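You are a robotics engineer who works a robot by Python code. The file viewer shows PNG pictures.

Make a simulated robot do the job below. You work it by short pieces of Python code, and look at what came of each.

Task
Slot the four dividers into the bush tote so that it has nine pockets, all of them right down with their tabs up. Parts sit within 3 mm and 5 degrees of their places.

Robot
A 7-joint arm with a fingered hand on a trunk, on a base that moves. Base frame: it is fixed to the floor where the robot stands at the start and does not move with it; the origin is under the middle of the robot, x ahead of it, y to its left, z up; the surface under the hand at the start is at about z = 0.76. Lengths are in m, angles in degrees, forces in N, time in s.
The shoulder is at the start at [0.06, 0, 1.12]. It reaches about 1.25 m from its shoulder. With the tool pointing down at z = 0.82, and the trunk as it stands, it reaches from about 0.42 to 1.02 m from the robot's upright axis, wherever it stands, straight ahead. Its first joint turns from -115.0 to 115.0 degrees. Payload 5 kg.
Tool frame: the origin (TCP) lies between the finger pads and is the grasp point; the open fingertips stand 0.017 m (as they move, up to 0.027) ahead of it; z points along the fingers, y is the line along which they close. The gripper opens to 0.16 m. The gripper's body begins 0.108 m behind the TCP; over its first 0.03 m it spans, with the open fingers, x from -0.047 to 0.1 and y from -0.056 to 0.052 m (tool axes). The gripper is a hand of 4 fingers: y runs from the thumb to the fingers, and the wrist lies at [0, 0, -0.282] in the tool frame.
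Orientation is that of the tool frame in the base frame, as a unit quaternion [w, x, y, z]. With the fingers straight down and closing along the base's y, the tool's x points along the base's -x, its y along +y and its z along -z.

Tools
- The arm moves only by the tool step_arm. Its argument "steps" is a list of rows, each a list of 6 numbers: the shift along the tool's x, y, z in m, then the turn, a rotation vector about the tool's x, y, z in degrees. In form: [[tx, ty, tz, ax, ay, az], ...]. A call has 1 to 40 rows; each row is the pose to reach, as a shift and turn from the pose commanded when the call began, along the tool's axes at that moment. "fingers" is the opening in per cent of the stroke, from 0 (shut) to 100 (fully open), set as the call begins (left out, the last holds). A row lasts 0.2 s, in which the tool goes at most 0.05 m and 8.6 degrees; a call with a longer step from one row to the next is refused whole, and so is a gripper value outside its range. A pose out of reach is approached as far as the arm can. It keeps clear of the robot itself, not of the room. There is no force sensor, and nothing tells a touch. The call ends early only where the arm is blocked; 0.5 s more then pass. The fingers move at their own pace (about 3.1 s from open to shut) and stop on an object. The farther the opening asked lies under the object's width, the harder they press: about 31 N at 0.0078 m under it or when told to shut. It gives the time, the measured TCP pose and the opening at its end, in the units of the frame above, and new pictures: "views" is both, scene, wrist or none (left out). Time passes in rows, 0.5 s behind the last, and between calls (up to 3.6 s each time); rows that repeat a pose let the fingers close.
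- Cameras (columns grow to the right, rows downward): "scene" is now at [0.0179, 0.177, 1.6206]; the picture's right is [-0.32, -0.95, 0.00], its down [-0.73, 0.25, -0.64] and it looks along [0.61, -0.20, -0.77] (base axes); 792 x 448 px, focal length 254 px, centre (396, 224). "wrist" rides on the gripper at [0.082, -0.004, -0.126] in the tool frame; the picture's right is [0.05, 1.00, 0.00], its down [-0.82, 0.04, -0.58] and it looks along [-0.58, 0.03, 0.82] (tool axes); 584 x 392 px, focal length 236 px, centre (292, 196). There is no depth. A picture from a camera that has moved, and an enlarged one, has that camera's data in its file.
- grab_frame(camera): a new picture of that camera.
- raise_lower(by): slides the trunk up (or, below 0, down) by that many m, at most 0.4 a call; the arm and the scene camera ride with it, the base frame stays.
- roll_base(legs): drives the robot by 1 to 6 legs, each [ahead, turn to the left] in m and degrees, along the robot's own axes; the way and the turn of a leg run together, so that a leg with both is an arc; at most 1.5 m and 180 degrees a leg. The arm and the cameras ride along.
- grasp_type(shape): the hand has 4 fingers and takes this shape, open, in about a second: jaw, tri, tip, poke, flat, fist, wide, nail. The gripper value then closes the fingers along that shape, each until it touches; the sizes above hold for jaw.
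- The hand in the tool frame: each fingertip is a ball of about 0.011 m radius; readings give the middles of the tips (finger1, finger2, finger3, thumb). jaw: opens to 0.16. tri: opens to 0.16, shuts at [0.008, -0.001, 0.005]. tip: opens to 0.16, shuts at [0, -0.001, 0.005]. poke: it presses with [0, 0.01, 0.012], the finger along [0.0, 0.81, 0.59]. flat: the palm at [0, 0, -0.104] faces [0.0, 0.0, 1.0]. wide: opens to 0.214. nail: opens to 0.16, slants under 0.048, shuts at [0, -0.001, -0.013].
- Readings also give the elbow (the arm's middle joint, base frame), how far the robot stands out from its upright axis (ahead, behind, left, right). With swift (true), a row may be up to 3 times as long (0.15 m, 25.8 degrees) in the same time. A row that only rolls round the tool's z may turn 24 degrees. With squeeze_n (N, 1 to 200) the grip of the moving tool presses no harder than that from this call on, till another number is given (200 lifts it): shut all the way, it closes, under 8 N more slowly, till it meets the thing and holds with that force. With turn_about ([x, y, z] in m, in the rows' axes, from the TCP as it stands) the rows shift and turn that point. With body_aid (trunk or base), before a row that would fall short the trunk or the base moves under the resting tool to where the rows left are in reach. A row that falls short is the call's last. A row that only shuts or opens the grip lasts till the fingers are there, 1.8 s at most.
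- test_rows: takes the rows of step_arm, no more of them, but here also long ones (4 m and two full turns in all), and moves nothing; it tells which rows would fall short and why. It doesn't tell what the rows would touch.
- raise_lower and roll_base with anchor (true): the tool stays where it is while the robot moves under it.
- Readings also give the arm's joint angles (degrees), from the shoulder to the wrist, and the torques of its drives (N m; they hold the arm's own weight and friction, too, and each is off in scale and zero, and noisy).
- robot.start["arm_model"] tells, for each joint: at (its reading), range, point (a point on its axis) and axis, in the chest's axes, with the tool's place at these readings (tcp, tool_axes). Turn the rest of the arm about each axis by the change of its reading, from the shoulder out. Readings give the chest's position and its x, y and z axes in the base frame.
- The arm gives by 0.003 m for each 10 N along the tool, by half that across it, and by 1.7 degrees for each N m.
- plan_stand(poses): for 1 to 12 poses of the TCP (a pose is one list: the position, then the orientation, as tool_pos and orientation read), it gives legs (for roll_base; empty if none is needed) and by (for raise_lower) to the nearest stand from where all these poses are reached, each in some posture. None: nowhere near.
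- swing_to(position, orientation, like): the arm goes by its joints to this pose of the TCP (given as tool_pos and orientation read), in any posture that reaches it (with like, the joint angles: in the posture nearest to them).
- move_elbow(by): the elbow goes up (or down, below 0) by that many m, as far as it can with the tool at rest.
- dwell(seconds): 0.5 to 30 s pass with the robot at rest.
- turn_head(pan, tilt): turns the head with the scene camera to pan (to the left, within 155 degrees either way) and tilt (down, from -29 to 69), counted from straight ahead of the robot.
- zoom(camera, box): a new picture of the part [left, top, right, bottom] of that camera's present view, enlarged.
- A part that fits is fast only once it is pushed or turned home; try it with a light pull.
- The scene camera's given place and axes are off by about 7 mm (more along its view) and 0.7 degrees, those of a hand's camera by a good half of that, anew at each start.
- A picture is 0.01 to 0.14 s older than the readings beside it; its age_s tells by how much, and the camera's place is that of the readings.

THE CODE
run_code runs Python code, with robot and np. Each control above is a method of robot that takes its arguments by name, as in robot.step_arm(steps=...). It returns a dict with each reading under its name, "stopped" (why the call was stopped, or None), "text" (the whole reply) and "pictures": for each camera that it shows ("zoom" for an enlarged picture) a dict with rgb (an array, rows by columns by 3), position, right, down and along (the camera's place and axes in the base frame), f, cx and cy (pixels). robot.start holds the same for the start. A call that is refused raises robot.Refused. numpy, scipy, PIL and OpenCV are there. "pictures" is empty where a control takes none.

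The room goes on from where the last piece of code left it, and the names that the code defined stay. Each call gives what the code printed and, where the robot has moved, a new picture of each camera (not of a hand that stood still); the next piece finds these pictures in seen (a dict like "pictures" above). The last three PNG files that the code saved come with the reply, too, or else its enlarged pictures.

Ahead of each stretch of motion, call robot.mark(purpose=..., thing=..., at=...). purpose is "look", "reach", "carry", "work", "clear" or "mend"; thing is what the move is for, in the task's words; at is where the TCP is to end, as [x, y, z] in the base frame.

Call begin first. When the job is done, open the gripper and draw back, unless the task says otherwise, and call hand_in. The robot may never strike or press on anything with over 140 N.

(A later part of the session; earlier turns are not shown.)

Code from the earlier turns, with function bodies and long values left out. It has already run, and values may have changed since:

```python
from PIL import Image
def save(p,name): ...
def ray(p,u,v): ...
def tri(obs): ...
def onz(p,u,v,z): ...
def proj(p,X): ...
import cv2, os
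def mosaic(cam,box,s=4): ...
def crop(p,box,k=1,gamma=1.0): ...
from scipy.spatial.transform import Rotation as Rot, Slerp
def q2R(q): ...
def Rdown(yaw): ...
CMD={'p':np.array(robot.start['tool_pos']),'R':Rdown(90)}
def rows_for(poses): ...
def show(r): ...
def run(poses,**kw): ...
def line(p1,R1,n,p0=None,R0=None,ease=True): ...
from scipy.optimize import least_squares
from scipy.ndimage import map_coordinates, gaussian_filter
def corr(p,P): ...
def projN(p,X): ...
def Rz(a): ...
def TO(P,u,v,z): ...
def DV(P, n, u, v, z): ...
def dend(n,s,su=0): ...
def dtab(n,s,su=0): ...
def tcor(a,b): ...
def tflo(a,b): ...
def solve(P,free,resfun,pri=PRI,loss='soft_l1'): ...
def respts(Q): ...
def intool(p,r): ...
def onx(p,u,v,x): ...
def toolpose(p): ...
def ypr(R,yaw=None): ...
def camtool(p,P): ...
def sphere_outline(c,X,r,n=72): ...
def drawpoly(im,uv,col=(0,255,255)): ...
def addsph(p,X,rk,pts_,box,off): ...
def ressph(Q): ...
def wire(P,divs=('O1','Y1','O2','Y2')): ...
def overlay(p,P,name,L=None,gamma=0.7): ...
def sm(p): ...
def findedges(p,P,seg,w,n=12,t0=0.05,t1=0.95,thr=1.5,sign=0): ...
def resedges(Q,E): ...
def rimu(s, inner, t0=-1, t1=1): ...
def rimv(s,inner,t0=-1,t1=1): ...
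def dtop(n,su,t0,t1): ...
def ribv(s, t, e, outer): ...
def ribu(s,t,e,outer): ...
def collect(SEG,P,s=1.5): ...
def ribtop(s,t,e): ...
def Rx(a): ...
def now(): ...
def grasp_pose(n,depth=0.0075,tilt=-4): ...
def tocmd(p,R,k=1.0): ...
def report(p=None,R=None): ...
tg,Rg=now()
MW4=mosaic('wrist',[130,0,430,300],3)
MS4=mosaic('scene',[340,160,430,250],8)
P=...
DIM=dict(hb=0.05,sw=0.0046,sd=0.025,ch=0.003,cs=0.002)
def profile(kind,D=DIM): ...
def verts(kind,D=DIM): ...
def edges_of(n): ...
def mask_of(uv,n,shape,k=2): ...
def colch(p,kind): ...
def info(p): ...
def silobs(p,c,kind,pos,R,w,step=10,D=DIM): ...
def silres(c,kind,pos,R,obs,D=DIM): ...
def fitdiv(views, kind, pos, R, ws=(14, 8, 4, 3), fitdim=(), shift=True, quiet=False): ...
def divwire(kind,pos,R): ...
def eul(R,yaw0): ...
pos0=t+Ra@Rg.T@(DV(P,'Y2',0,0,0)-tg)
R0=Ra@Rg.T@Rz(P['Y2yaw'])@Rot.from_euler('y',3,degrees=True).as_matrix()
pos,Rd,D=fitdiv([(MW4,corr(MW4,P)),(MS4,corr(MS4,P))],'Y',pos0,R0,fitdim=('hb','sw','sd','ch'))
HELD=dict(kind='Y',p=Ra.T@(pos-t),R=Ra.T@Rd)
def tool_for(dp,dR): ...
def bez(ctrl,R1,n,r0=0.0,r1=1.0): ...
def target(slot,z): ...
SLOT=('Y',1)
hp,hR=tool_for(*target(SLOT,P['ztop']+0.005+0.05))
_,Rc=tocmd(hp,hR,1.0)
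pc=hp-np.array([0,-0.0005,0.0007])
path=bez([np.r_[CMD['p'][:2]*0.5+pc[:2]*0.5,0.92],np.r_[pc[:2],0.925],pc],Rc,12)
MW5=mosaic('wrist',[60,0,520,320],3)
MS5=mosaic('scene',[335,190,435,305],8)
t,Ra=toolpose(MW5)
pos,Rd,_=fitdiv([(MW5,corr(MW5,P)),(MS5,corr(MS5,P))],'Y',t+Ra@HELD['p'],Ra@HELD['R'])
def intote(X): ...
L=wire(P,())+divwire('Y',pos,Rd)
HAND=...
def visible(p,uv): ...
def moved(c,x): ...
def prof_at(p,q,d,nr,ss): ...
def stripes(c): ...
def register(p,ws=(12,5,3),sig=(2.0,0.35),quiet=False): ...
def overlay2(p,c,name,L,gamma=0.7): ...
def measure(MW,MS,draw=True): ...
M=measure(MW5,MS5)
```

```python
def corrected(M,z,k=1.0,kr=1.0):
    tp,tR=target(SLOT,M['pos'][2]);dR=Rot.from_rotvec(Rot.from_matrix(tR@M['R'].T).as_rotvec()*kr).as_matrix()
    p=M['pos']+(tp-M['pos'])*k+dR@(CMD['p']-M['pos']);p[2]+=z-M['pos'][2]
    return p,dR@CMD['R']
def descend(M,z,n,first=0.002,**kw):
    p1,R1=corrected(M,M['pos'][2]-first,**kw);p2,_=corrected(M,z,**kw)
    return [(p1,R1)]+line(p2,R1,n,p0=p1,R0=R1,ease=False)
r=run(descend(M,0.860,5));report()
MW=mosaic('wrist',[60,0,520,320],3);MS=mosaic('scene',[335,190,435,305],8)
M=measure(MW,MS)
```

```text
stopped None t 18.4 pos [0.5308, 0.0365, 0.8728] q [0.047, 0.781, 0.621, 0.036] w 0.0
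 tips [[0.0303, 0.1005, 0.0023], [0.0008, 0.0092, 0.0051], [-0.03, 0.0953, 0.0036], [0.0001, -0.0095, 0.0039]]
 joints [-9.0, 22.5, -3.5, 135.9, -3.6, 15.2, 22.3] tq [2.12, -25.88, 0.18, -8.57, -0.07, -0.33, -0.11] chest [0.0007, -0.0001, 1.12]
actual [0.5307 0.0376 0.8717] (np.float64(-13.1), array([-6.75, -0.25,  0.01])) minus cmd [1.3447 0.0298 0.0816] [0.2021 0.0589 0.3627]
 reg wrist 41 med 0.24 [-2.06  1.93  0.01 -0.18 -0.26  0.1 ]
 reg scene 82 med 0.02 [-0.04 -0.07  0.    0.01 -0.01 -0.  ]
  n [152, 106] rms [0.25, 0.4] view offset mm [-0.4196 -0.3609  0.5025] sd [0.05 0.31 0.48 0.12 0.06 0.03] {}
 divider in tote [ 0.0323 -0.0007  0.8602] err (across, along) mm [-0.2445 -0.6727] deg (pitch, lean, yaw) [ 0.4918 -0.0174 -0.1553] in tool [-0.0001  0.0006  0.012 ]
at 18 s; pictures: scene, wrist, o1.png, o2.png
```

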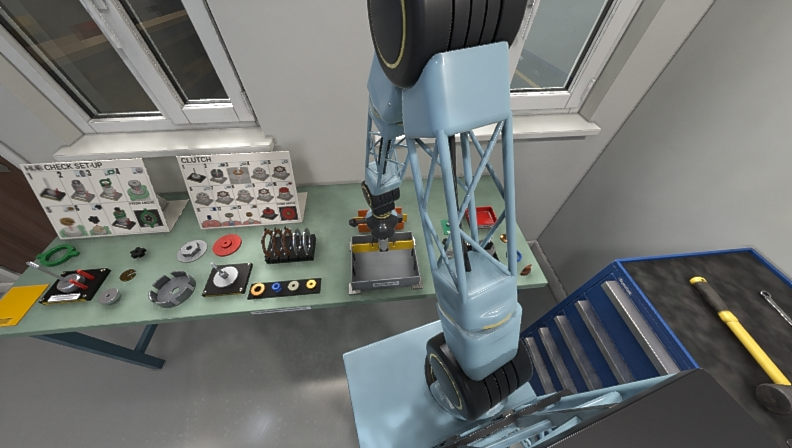

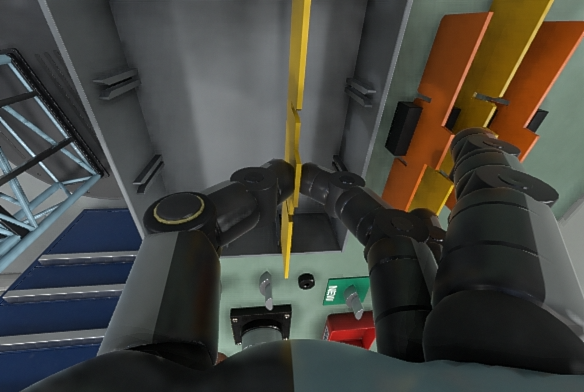

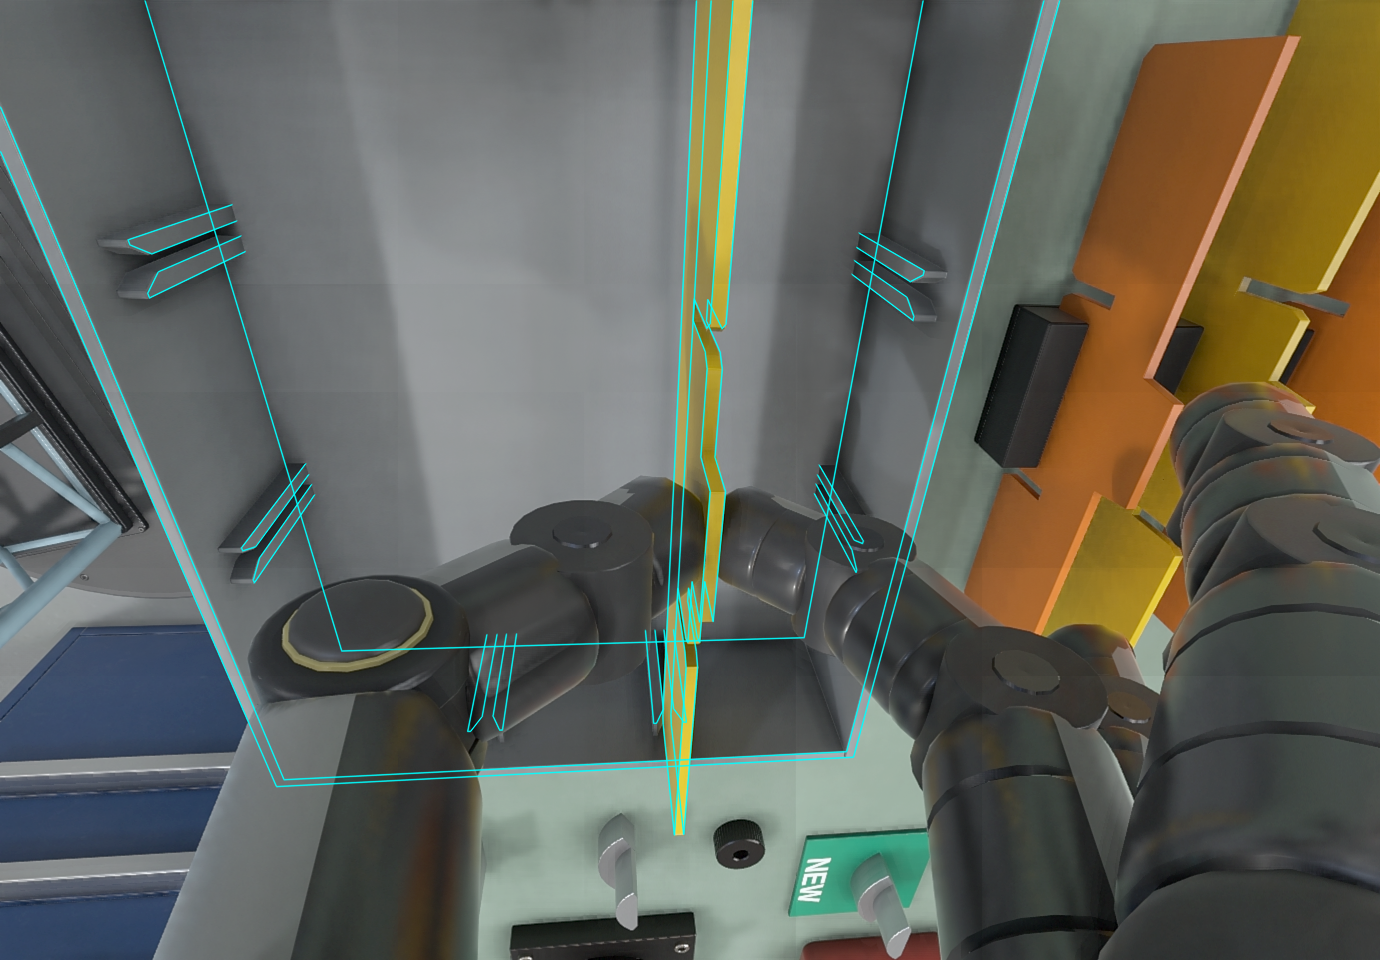

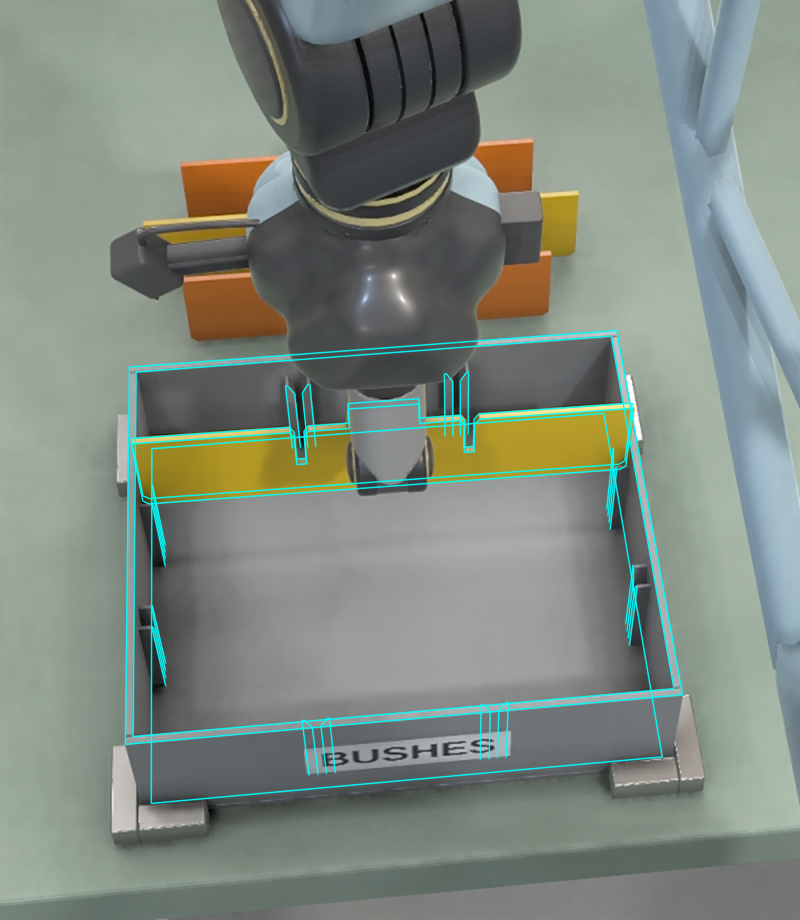

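```python
p2,R2=corrected(M,0.8118,k=0.7,kr=0.5)
r=run(line(p2,R2,9));report()
MW=mosaic('wrist',[60,0,520,320],3);MS=mosaic('scene',[335,190,435,305],8)
M=measure(MW,MS)
```

```text
stopped None t 20.4 pos [0.5309, 0.0362, 0.824] q [0.049, 0.779, 0.624, 0.035] w 0.0
 tips [[0.0303, 0.1005, 0.0023], [0.0008, 0.0092, 0.0051], [-0.03, 0.0953, 0.0036], [0.0001, -0.0095, 0.0039]]
 joints [-9.8, 28.6, -4.2, 136.1, -3.9, 8.9, 22.7] tq [2.29, -28.58, -0.45, -6.35, -0.03, -0.16, 0.03] chest [0.0006, -0.0001, 1.12]
actual [0.5307 0.0376 0.8238] (np.float64(-12.84), array([-6.85, -0.4 ,  0.02])) minus cmd [ 1.0363 -0.3936  0.5792] [0.0982 0.1755 0.2146]
 reg wrist 38 med 0.38 [-1.14  2.71 -0.28 -0.41  0.09  0.07]
 reg scene 83 med 0.24 [-0.22  0.15  0.25  0.01 -0.01  0.04]
  n [152, 87] rms [0.25, 0.17] view offset mm [-0.1735 -0.365   0.0464] sd [0.06 0.33 0.57 0.13 0.07 0.04] {}
 divider in tote [ 0.0325 -0.0005  0.812 ] err (across, along) mm [-0.1222 -0.5497] deg (pitch, lean, yaw) [0.0266 0.2218 0.0185] in tool [-0.0002  0.0007  0.0124]
at 20 s; pictures: scene, wrist, o1.png, o2.png
```

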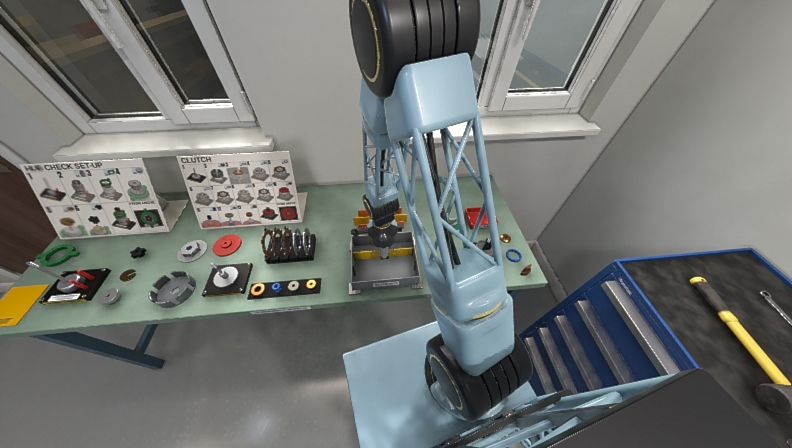

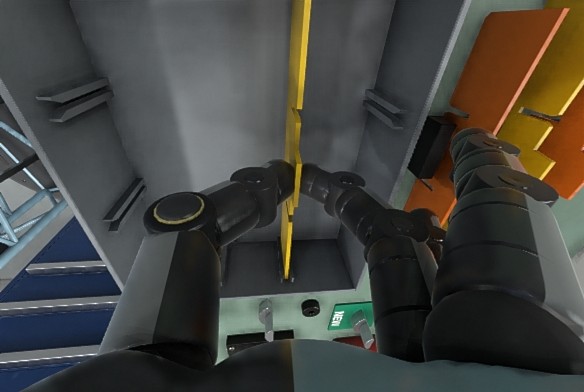

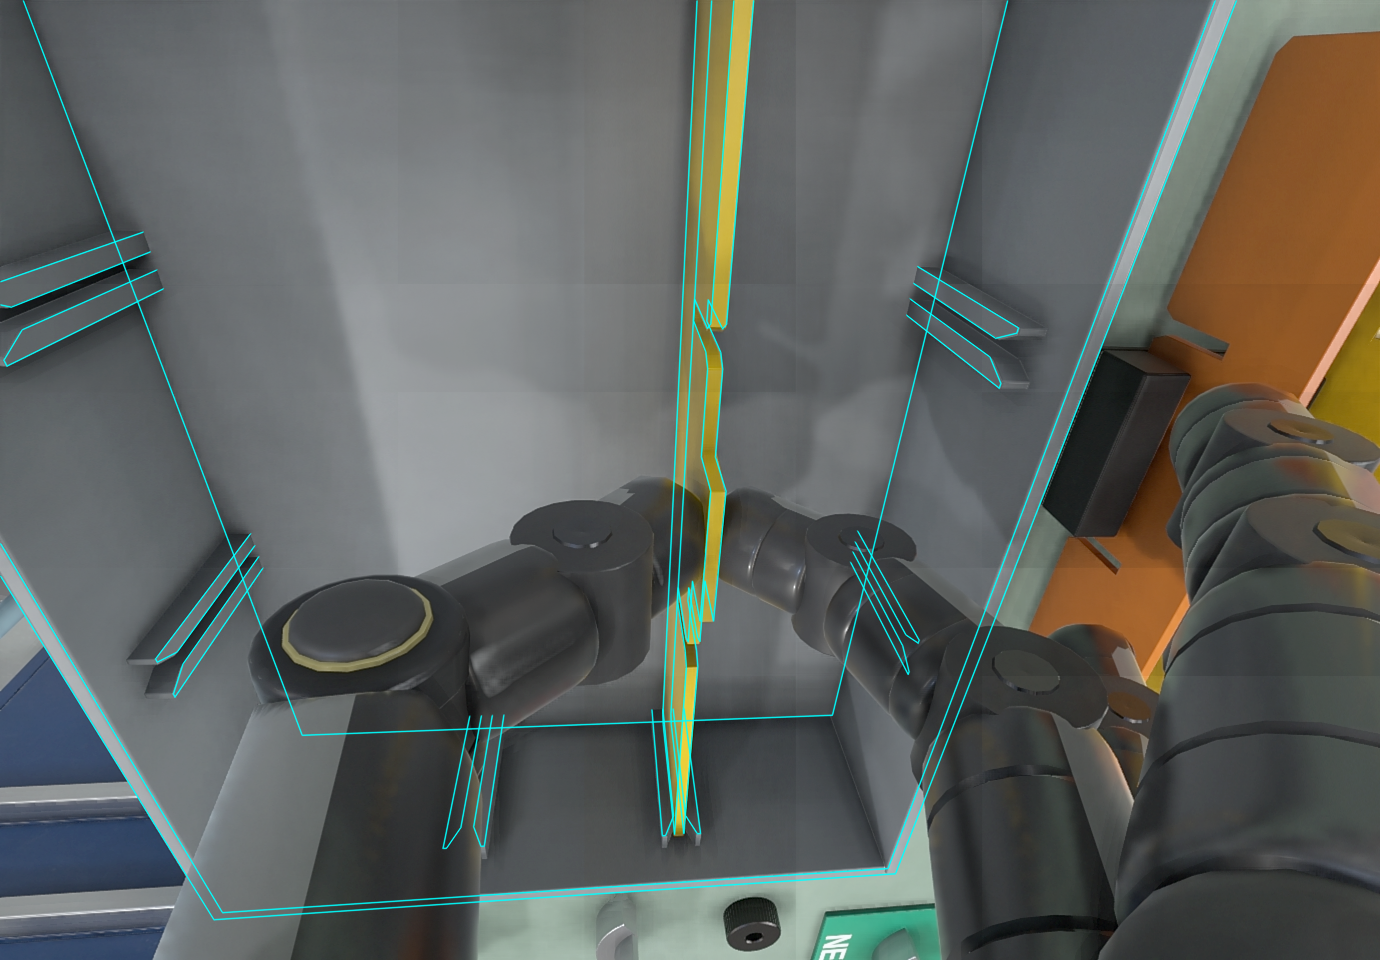

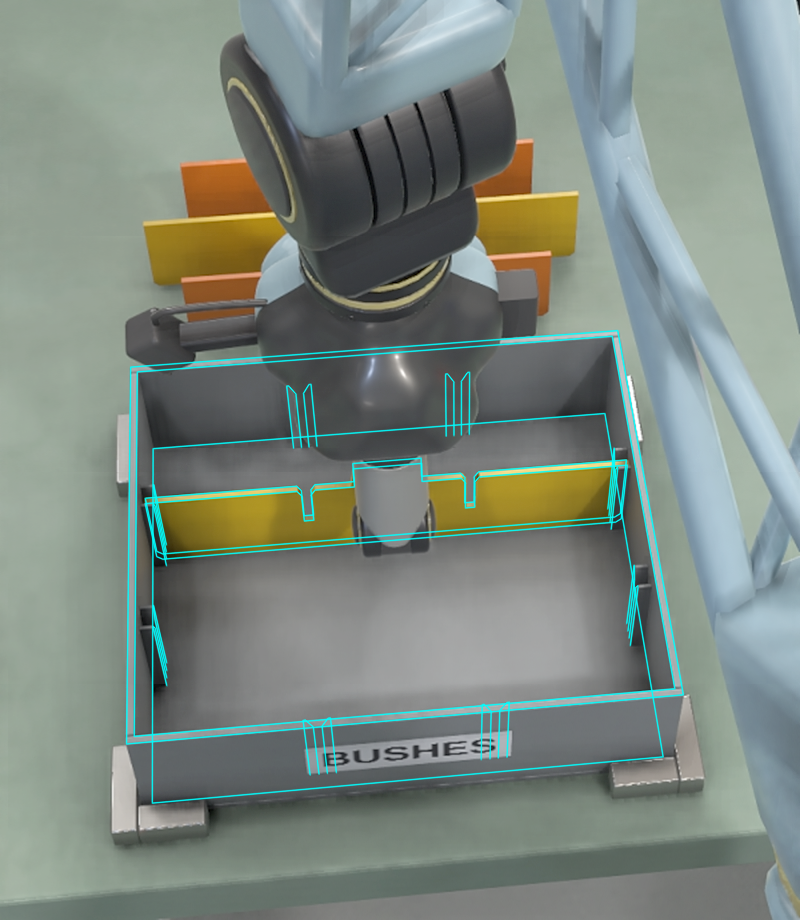

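```python
PLACED={'Ya':(M['pos'].copy(),M['R'].copy())}
def rackpose(n): return DV(P,n,0,0,0),Rz(P[n+'yaw'])@Rot.from_euler('y',P[n+'lean'],degrees=True).as_matrix()
def register_rack(p,names,ws=(10,5,3)):
    c0=corr(p,P);x=np.zeros(6)
    for w in ws:
        c=moved(c0,x);ob={n:silobs(p,c,n[0],*rackpose(n),w) for n in names}
        res=lambda x:np.concatenate([silres(moved(c0,x),n[0],*rackpose(n),ob[n]) for n in names])
        x=least_squares(lambda x:np.r_[res(x)/1.0,x[:3]/1.5,x[3:]/0.25],x,loss='soft_l1').x
    print(' reg rack',{n:len(o) for n,o in ob.items()},np.median(np.abs(res(x))).round(2),x.round(2))
    cw=moved(c0,x);t,Ra=toolpose(p);dR=Rot.from_rotvec(x[3:],degrees=True).as_matrix()
    overlay2(p,cw,'o1.png',sum([divwire(n[0],*rackpose(n)) for n in names],[]))
    return cw['position']+dR@(t-c0['position']),dR@Ra
# is the near groove in reach?
tp_,tR_=tool_for(*target(('Y',-1),0.812))
print(robot.test_rows(steps=rows_for([(tp_+[0,0,0.07],tR_),(tp_,tR_)]))['text'])
robot.mark(purpose='clear',thing='first yellow divider',at=[float(v) for v in CMD['p']+[0,0,0.04]])
r=run([(CMD['p'],CMD['R'])],fingers=6.5)
```

```text
every row is in reach
fingertips at the last pose, as now bent (base frame): [[0.572, 0.061, 0.835], [0.476, 0.052, 0.821], [0.552, 0.003, 0.832], [0.457, 0.056, 0.821]]
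stopped None t 21.9 pos [0.5308, 0.0362, 0.8244] q [0.049, 0.78, 0.623, 0.034] w 0.0106
 tips [[0.0297, 0.1152, -0.0067], [0.0007, 0.015, 0.0068], [-0.0296, 0.1161, -0.0076], [0.0002, -0.017, 0.0034]]
 joints [-9.9, 28.6, -4.3, 136.1, -3.9, 8.9, 22.8] tq [0.98, -27.83, -0.18, -6.06, -0.12, -0.57, -0.02] chest [0.0004, -0.0001, 1.12]
at 22 s; pictures: scene, wrist
```

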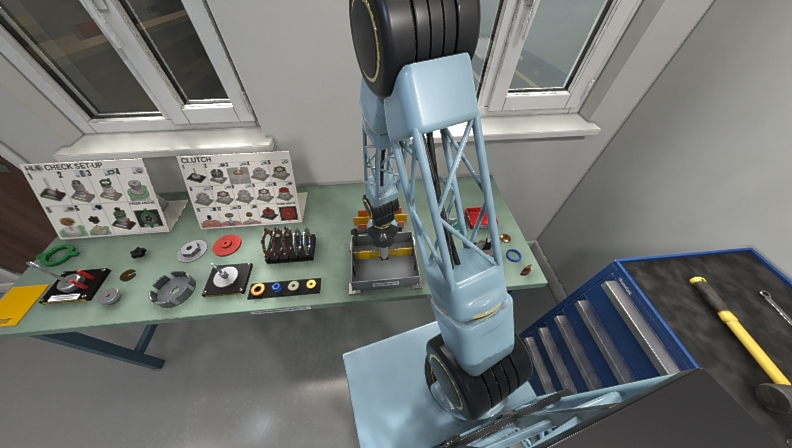

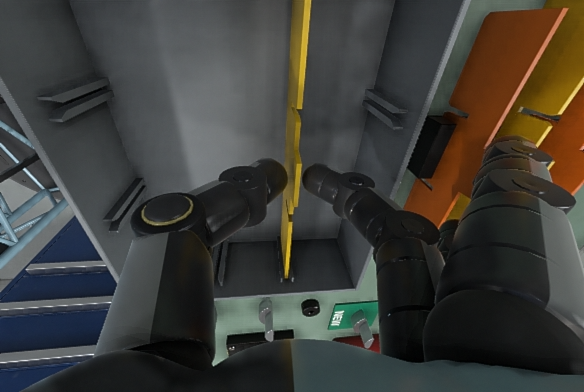

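```python
def spline(pts,R1,n,r0=0.15,r1=0.9,rad=0.02):
    # polyline through pts with rounded corners, eased speed
    Pn=np.array([CMD['p']]+[np.array(p) for p in pts]);B=[Pn[0]]
    for i in range(1,len(Pn)-1):
        a,b,c=Pn[i-1:i+2];la,lc=np.linalg.norm(a-b),np.linalg.norm(c-b);ra=rad[i-1] if np.ndim(rad) else rad
        s=b+(a-b)/la*min(ra,la*(0.95 if i==1 else 0.5));e=b+(c-b)/lc*min(2.5*ra,lc*0.5) if i==1 else b+(c-b)/lc*min(ra,lc*(0.95 if i==len(Pn)-2 else 0.5))
        if i>1: s=b+(a-b)/la*min(2.5*ra,la*0.5)
        for t in np.linspace(0,1,20): B.append((1-t)**2*s+2*t*(1-t)*b+t*t*e)
    B=np.array(B+[Pn[-1]]);L=np.r_[0,np.cumsum(np.linalg.norm(np.diff(B,axis=0),axis=1))];L/=L[-1]
    rv=Rot.from_matrix(CMD['R'].T@R1).as_rotvec();o=[]
    for i in range(1,n+1):
        t=i/n;s=0.25*t+0.75*(3*t*t-2*t**3);a=np.clip((s-r0)/(r1-r0),0,1)
        o.append((np.array([np.interp(s,L,B[:,k]) for k in range(3)]),CMD['R']@Rot.from_rotvec(rv*a).as_matrix()))
    return o
PIN=np.array([0,0.0003,0.005])
gp,gR=grasp_pose('Y1',depth=0.0068,tilt=-5);pre=gp+[0,0,0.024]
robot.mark(purpose='reach',thing='second yellow divider',at=[float(v) for v in gp])
pc=pre-np.array([0,-0.0003,0.0007]);Rc=gR@Rot.from_rotvec([-0.2,0.2,-0.1],degrees=True).as_matrix()
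path=spline([np.r_[CMD['p'][:2],0.875],np.r_[pc[:2],0.875],pc],Rc,13,rad=0.022)
print(np.array([p for p,_ in path]))
r=run(path);report(pre,gR)
MW=mosaic('wrist',[130,0,430,300],3)
t,Ra=register_rack(MW,('O1','Y1','O2'));print('err mm',gR.T@(t-pre)*1000,Rot.from_matrix(gR.T@Ra).as_rotvec(degrees=True))
MS=mosaic('scene',[335,190,435,305],8);cs=register(MS)
overlay2(MS,cs,'o2.png',divwire('Y',*PLACED['Ya']))
```

```text
[[0.5296 0.038  0.8305]
 [0.5296 0.038  0.8429]
 [0.5309 0.0377 0.8592]
 [0.5461 0.0343 0.8706]
 [0.5673 0.0296 0.8744]
 [0.5903 0.0245 0.875 ]
 [0.6137 0.0193 0.875 ]
 [0.6367 0.0142 0.875 ]
 [0.6583 0.0094 0.8746]
 [0.6775 0.0052 0.8721]
 [0.6924 0.0019 0.8661]
 [0.6991 0.0004 0.8562]
 [0.6995 0.0003 0.849 ]]
stopped None t 24.9 pos [0.6985, 0.0007, 0.8502] q [0.034, 0.781, 0.623, 0.029] w 0.01
 tips [[0.0299, 0.125, -0.0147], [0.0007, 0.015, 0.0068], [-0.03, 0.1236, -0.013], [-0.0002, -0.0173, 0.0046]]
 joints [0.5, 36.4, 1.2, 111.3, -4.0, 27.3, 16.7] tq [0.29, -37.29, 0.08, -10.53, -0.23, -0.31, -0.14] chest [-0.0005, -0.0003, 1.1207]
actual [0.6996 0.0001 0.8491] (np.float64(-12.8), array([-5.22, -0.04,  0.  ])) minus cmd [ 0.1646 -0.1555  0.1608] [-0.018  -0.2221 -0.1176]
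  error in tool axes mm [0.1779 0.0804 0.5482] deg [-0.2184 -0.0223 -0.2172]
 reg rack {'O1': 62, 'Y1': 130, 'O2': 105} 0.37 [ 0.15  0.28  0.33 -0.04  0.54  0.05]
err mm [ 0.1579 -0.8622  0.0576] [ 0.2964 -0.1727 -0.2768]
 reg scene 102 med 0.23 [-0.4   0.    0.11  0.01 -0.01  0.07]
at 25 s; pictures: scene, wrist, o1.png, o2.png
```

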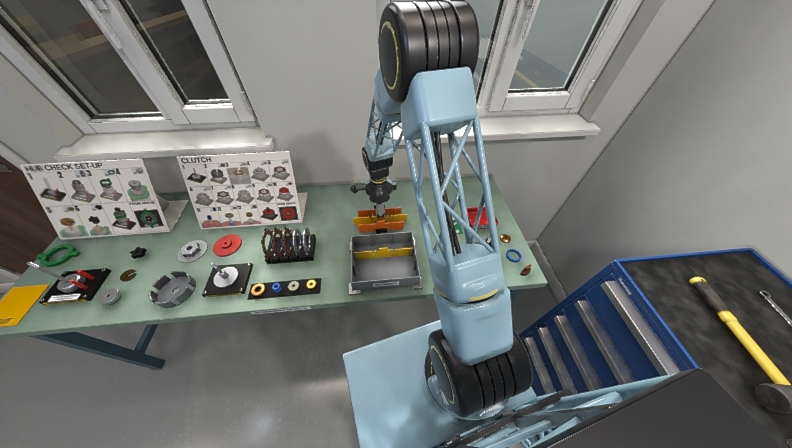

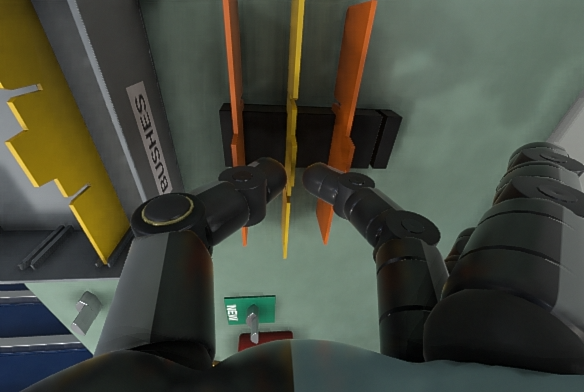

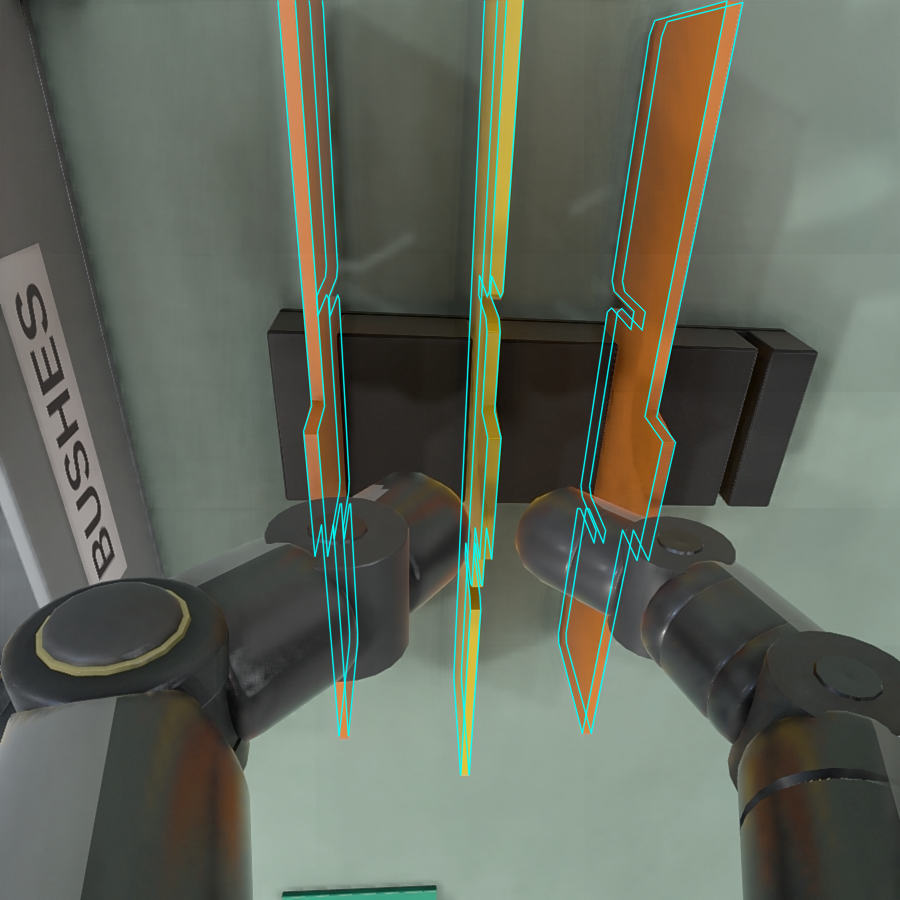

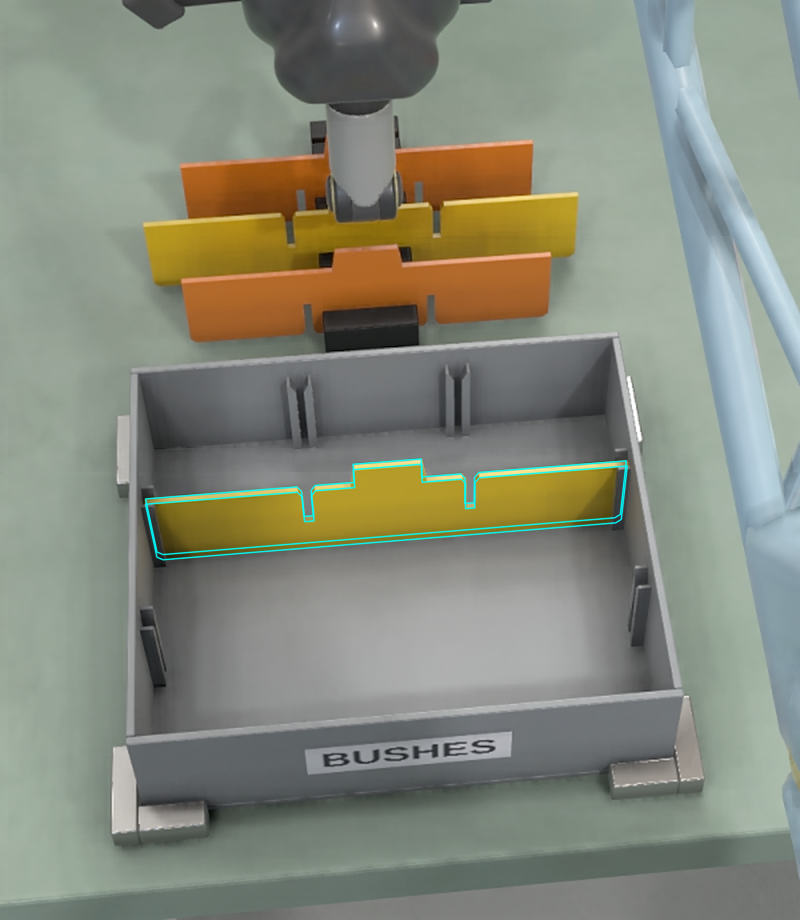

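```python
pc=CMD['p']+(gp-t)*np.array([0.7,0.7,1])
r=run(line(pc,CMD['R'],4))
MW=mosaic('wrist',[130,0,430,300],3)
t,Ra=register_rack(MW,('O1','Y1','O2'));e=gR.T@(t-gp);print('err mm',e*1000,Rot.from_matrix(gR.T@Ra).as_rotvec(degrees=True))
if abs(e[1])<0.0015 and abs(e[0])<0.003 and abs(e[2])<0.002:
    r=run([(CMD['p'],CMD['R'])],fingers=0)
    MW=mosaic('wrist',[130,0,430,300],3)
    tg,Rg=register_rack(MW,('O1','O2'))
```

```text
stopped None t 26.1 pos [0.6999, -0.0003, 0.8266] q [0.035, 0.781, 0.623, 0.03] w 0.01
 tips [[0.0299, 0.125, -0.0147], [0.0007, 0.015, 0.0068], [-0.03, 0.1236, -0.013], [-0.0002, -0.0173, 0.0046]]
 joints [0.4, 38.6, 1.0, 111.3, -4.1, 25.0, 16.7] tq [0.39, -36.99, 0.81, -9.01, -0.15, -0.25, -0.02] chest [-0.0004, -0.0003, 1.1207]
 reg rack {'O1': 70, 'Y1': 133, 'O2': 112} 0.91 [ 1.5  -0.27 -1.27 -0.13  0.66 -0.04]
err mm [-2.0316 -0.0794  0.7798] [ 0.3707 -0.2342 -0.1842]
stopped None t 27.4 pos [0.7, -0.0002, 0.8265] q [0.035, 0.781, 0.623, 0.03] w 0.0002
 tips [[0.0307, 0.1143, -0.0059], [0.0002, 0.0089, 0.0052], [-0.0298, 0.1139, -0.0063], [-0.0002, -0.0103, 0.0028]]
 joints [0.4, 38.6, 1.0, 111.3, -4.1, 25.0, 16.7] tq [1.04, -36.22, 0.6, -10.14, -0.18, -0.38, -0.02] chest [-0.0005, -0.0003, 1.1207]
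 reg rack {'O1': 73, 'O2': 110} 0.22 [ 0.89  1.2   0.21 -0.12  0.48  0.05]
at 27 s; pictures: scene, wrist, o1.png
```

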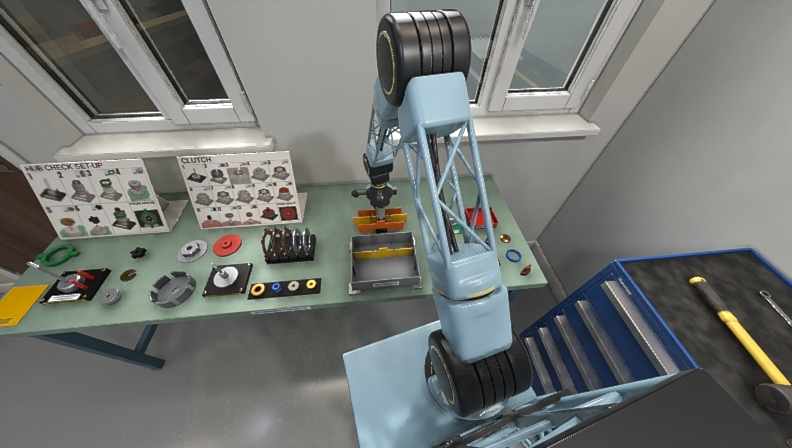

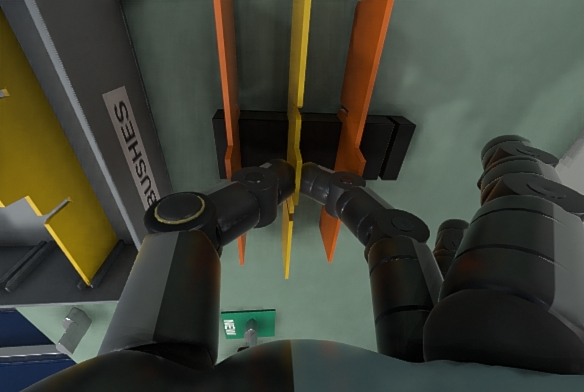

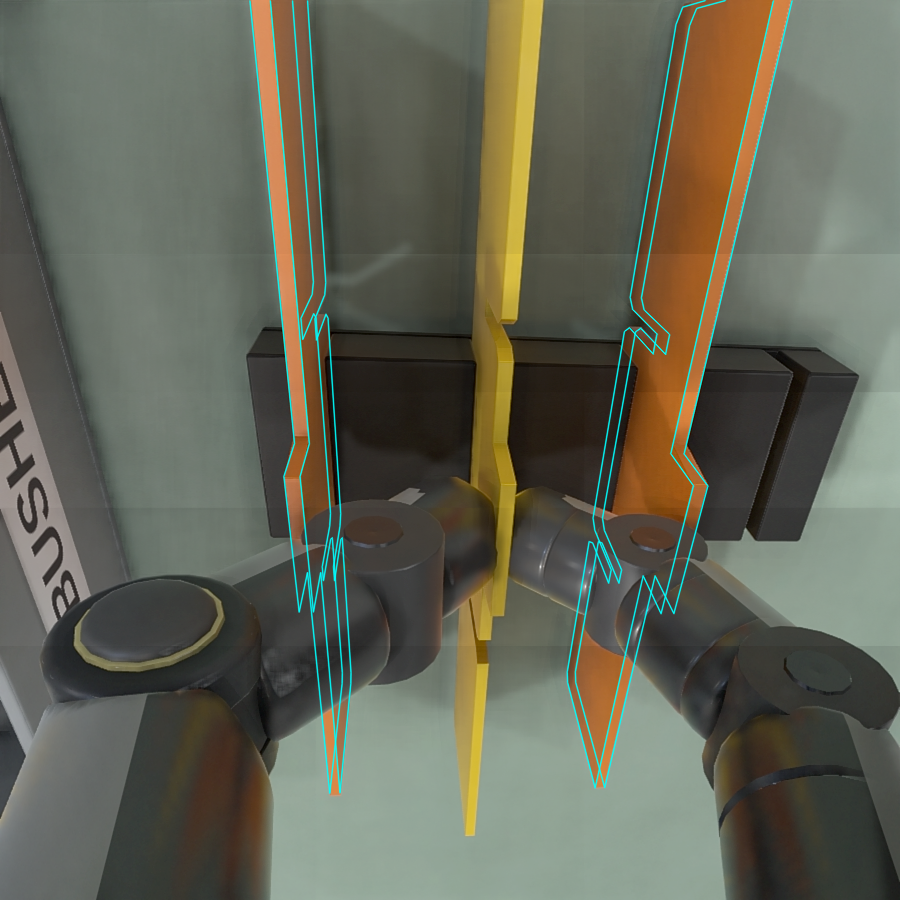

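```python
MS=mosaic('scene',[335,190,435,305],8)
def fit_tote(MS):
    # the tote has a little play between its stops: update its place from the scene view
    global P
    c0=corr(MS,P);c=register(MS,quiet=True)
    X=np.array([TO(P,a*P['A'],b*P['B'],P['ztop']) for a in(1,-1) for b in(1,-1)]);uv=projN(c,X)
    def f(x):
        Q=dict(P,Tx=P['Tx']+x[0]*1e-3,Ty=P['Ty']+x[1]*1e-3,Tyaw=P['Tyaw']+x[2])
        return (projN(c0,np.array([TO(Q,a*P['A'],b*P['B'],P['ztop']) for a in(1,-1) for b in(1,-1)]))-uv).ravel()
    x=least_squares(f,np.zeros(3)).x;print(' tote moved',x.round(2))
    P=dict(P,Tx=P['Tx']+x[0]*1e-3,Ty=P['Ty']+x[1]*1e-3,Tyaw=P['Tyaw']+x[2])
fit_tote(MS);fit_tote(MS)
def inhand(MW,kind,guess):
    c=camtool(MW,P);pos,Rd,_=fitdiv([(MW,c)],kind,guess['p'],guess['R'],ws=(8,5,3))
    print(' in hand',pos,Rot.from_matrix(guess['R'].T@Rd).as_rotvec(degrees=True));return dict(kind=kind,p=pos,R=Rd)
H2=inhand(MW,'Y',HELD)
p_,R_=rackpose('Y1');print('from rack',Rg.T@(p_-tg))
HELD1=dict(HELD)
HELD=dict(kind='Y',p=np.array([Rg[:,0]@(p_-tg),H2['p'][1],Rg[:,2]@(p_-tg)]),R=HELD1['R'])
print(HELD['p'])
SLOT=('Y',-1)
hp,hR=tool_for(*target(SLOT,P['ztop']+0.005+0.05))
robot.mark(purpose='carry',thing='second yellow divider',at=[float(v) for v in hp-[0,0,0.071]])
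pc=hp-np.array([0.0002,0.002,0.0]);Rc=hR@Rot.from_rotvec([-0.1,-0.3,-0.2],degrees=True).as_matrix()
path=spline([np.r_[CMD['p'][:2],0.922],np.r_[pc[:2],0.922],pc],Rc,19,r0=0.25,rad=0.02)
print(np.array([p for p,_ in path]))
r=run(path);report(hp,hR)
MW=mosaic('wrist',[60,0,560,320],3);MS=mosaic('scene',[335,190,435,305],8)
M=measure(MW,MS)
```

```text
tote moved [-0.12 -0.75 -0.07]
 tote moved [-0.01 -0.01 -0.  ]
  n [140] rms [0.23] view offset mm [0. 0. 0.] sd [0.5  0.05 0.88 0.32 0.09 0.05] {}
 in hand [0.0007 0.0009 0.013 ] [-0.0888  0.0707 -0.214 ]
from rack [ 0.0006 -0.0001  0.014 ]
[0.0006 0.0009 0.014 ]
[[0.7    0.0001 0.8316]
 [0.7    0.0001 0.8419]
 [0.7    0.0001 0.8556]
 [0.7    0.0001 0.8722]
 [0.7    0.0001 0.8912]
 [0.6965 0.0008 0.9113]
 [0.6766 0.0052 0.9201]
 [0.6535 0.0102 0.922 ]
 [0.6297 0.0154 0.922 ]
 [0.6057 0.0206 0.922 ]
 [0.5819 0.0258 0.922 ]
 [0.5587 0.0308 0.922 ]
 [0.5366 0.0356 0.922 ]
 [0.5161 0.0401 0.922 ]
 [0.4975 0.0441 0.9213]
 [0.4816 0.0476 0.9184]
 [0.4699 0.0501 0.9122]
 [0.4655 0.0511 0.9032]
 [0.4654 0.0511 0.8967]]
stopped None t 31.7 pos [0.4646, 0.0505, 0.8985] q [0.045, 0.779, 0.624, 0.035] w 0.0002
 tips [[0.0304, 0.0936, 0.0041], [0.0002, 0.0089, 0.0052], [-0.0298, 0.0959, 0.0045], [-0.0002, -0.0103, 0.0028]]
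 joints [-10.5, 15.1, -1.8, 143.6, -7.7, 15.5, 28.8] tq [0.2, -20.86, 0.31, -7.8, -0.05, -0.41, -0.01] chest [-0.0008, -0.0003, 1.1207]
actual [0.465  0.0503 0.897 ] (np.float64(-12.84), array([-6.39, -0.21,  0.01])) minus cmd [-0.3357 -0.7728  0.2937] [ 0.3956  0.1811 -0.0132]
  error in tool axes mm [-2.8225  0.1381 -0.2762] deg [ 0.296  -0.1196 -0.2123]
 reg wrist 44 med 0.21 [-1.21  2.09  0.84 -0.19 -0.04  0.16]
 reg scene 63 med 0.24 [-0.18  0.1   0.1  -0.   -0.   -0.  ]
  n [154, 76] rms [0.25, 0.32] view offset mm [-0.55   -0.2547  0.2478] sd [0.05 0.29 0.47 0.12 0.06 0.03] {}
 divider in tote [-0.0341 -0.0007  0.8863] err (across, along) mm [-1.482  -0.6676] deg (pitch, lean, yaw) [-0.2064  0.6463  0.2136] in tool [0.0014 0.0008 0.0119]
at 32 s; pictures: scene, wrist, o1.png, o2.png
```

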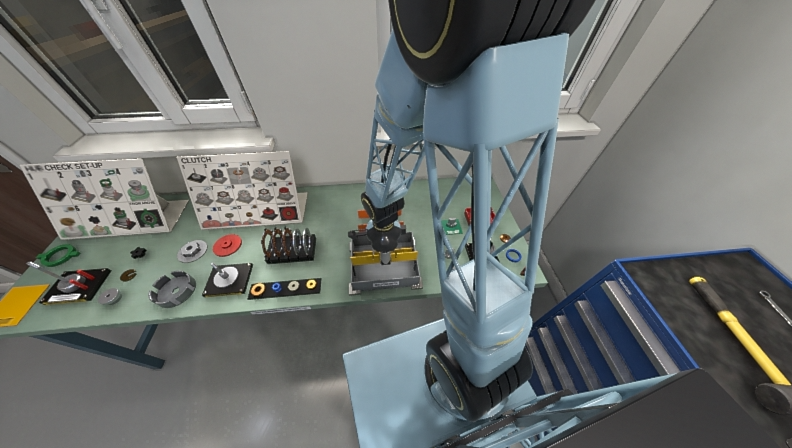

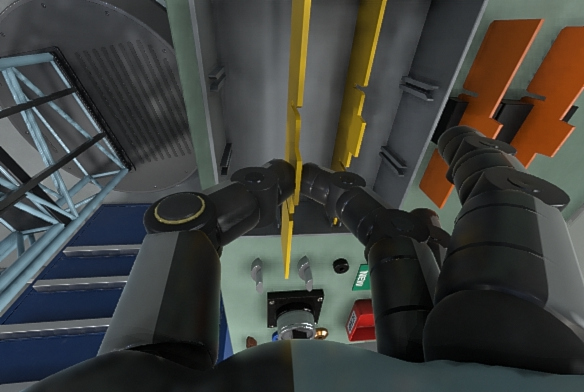

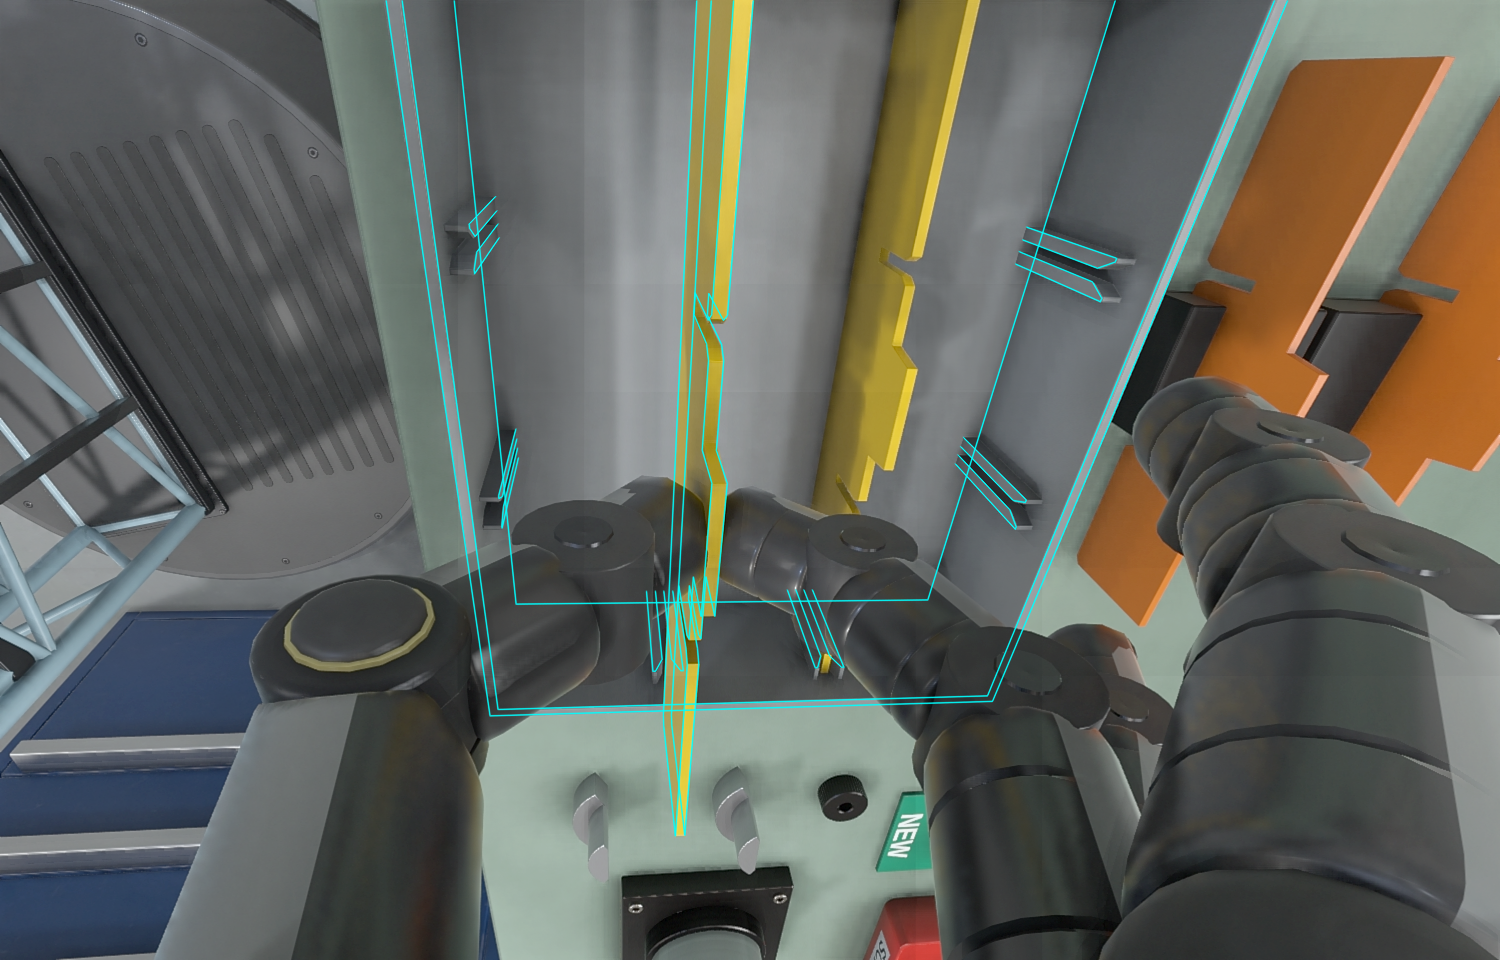

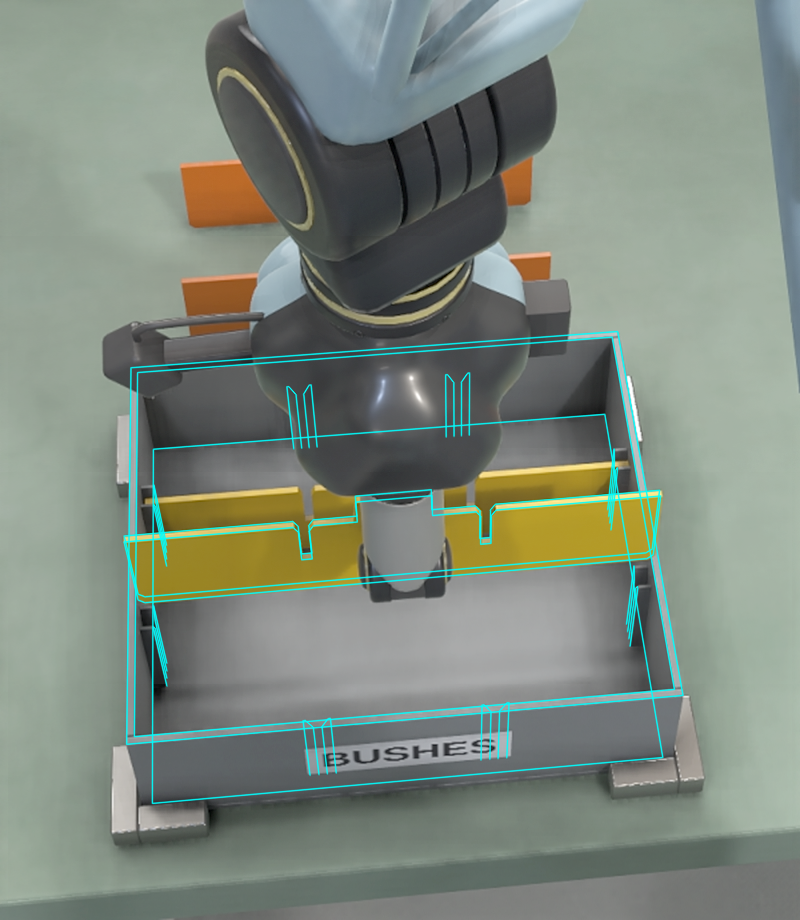

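```python
HELD=dict(kind='Y',p=M['Rt'].T@(M['pos']-M['t']),R=M['Rt'].T@M['R'])
r=run(descend(M,0.861,5,first=0.003));report()
MW=mosaic('wrist',[60,0,560,320],3);MS=mosaic('scene',[335,190,435,305],8)
M=measure(MW,MS)
def errs(M):
    tp,tR=target(SLOT,M['pos'][2]);return (tR.T@(M['pos']-tp))[:2]*1000,Rot.from_matrix(tR.T@M['R']).as_rotvec(degrees=True)
e,a=errs(M)
if abs(e[0])<1.2 and abs(e[1])<1.5 and np.abs(a).max()<0.8 and abs(M['pos'][2]-0.861)<0.003:
    p2,R2=corrected(M,0.8116,k=0.7,kr=0.5)
    r=run(line(p2,R2,9));report()
    MW=mosaic('wrist',[60,0,560,320],3);MS=mosaic('scene',[335,190,435,305],8)
    M=measure(MW,MS)
```

```text
stopped None t 33.2 pos [0.4662, 0.0515, 0.8723] q [0.052, 0.782, 0.62, 0.038] w 0.0002
 tips [[0.0304, 0.0936, 0.0041], [0.0002, 0.0089, 0.0052], [-0.0298, 0.0959, 0.0045], [-0.0002, -0.0103, 0.0028]]
 joints [-13.3, 18.8, -4.3, 144.4, -9.5, 10.2, 31.8] tq [0.38, -22.13, -0.61, -6.93, -0.12, -0.56, 0.03] chest [-0.0006, -0.0003, 1.1207]
actual [0.4652 0.0517 0.8719] (np.float64(-13.29), array([-7.46, -0.28,  0.02])) minus cmd [-1.6298  0.2551  0.5018] [-0.029  -0.117   0.1899]
 reg wrist 33 med 0.24 [ 0.65  1.98 -0.39 -0.23  0.14  0.08]
 reg scene 68 med 0.21 [-0.03  0.07 -0.01 -0.01  0.01  0.01]
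  n [153, 107] rms [0.25, 0.33] view offset mm [-0.6448 -0.2895  0.1586] sd [0.05 0.34 0.5  0.12 0.06 0.03] {}
 divider in tote [-0.0326  0.0006  0.8598] err (across, along) mm [-0.0538  0.6091] deg (pitch, lean, yaw) [-0.295  -0.13   -0.1256] in tool [0.0013 0.0008 0.0121]
stopped None t 35.3 pos [0.4657, 0.0505, 0.8248] q [0.052, 0.782, 0.62, 0.038] w 0.0002
 tips [[0.0304, 0.0936, 0.0041], [0.0002, 0.0089, 0.0052], [-0.0298, 0.0959, 0.0045], [-0.0002, -0.0103, 0.0028]]
 joints [-14.6, 26.0, -5.9, 144.4, -9.7, 3.0, 32.3] tq [1.4, -24.46, -0.33, -4.78, -0.04, -0.26, -0.1] chest [-0.0006, -0.0003, 1.1208]
actual [0.4673 0.0497 0.8252] (np.float64(-13.21), array([-7.43, -0.41,  0.03])) minus cmd [ 0.4729 -1.2387  2.1277] [-0.0595 -0.3903  0.1587]
 reg wrist 33 med 0.17 [-1.76  2.86 -0.5  -0.03 -0.22  0.04]
 reg scene 76 med 0.23 [-0.24  0.06  0.05  0.   -0.    0.  ]
  n [146, 86] rms [0.22, 0.26] view offset mm [-0.3878 -0.2425 -0.0317] sd [0.06 0.32 0.56 0.15 0.07 0.04] {}
 divider in tote [-0.0321  0.0001  0.8127] err (across, along) mm [0.5182 0.0682] deg (pitch, lean, yaw) [0.1396 0.0064 0.0775] in tool [0.0013 0.0008 0.0123]
at 35 s; pictures: scene, wrist, o1.png, o2.png
```

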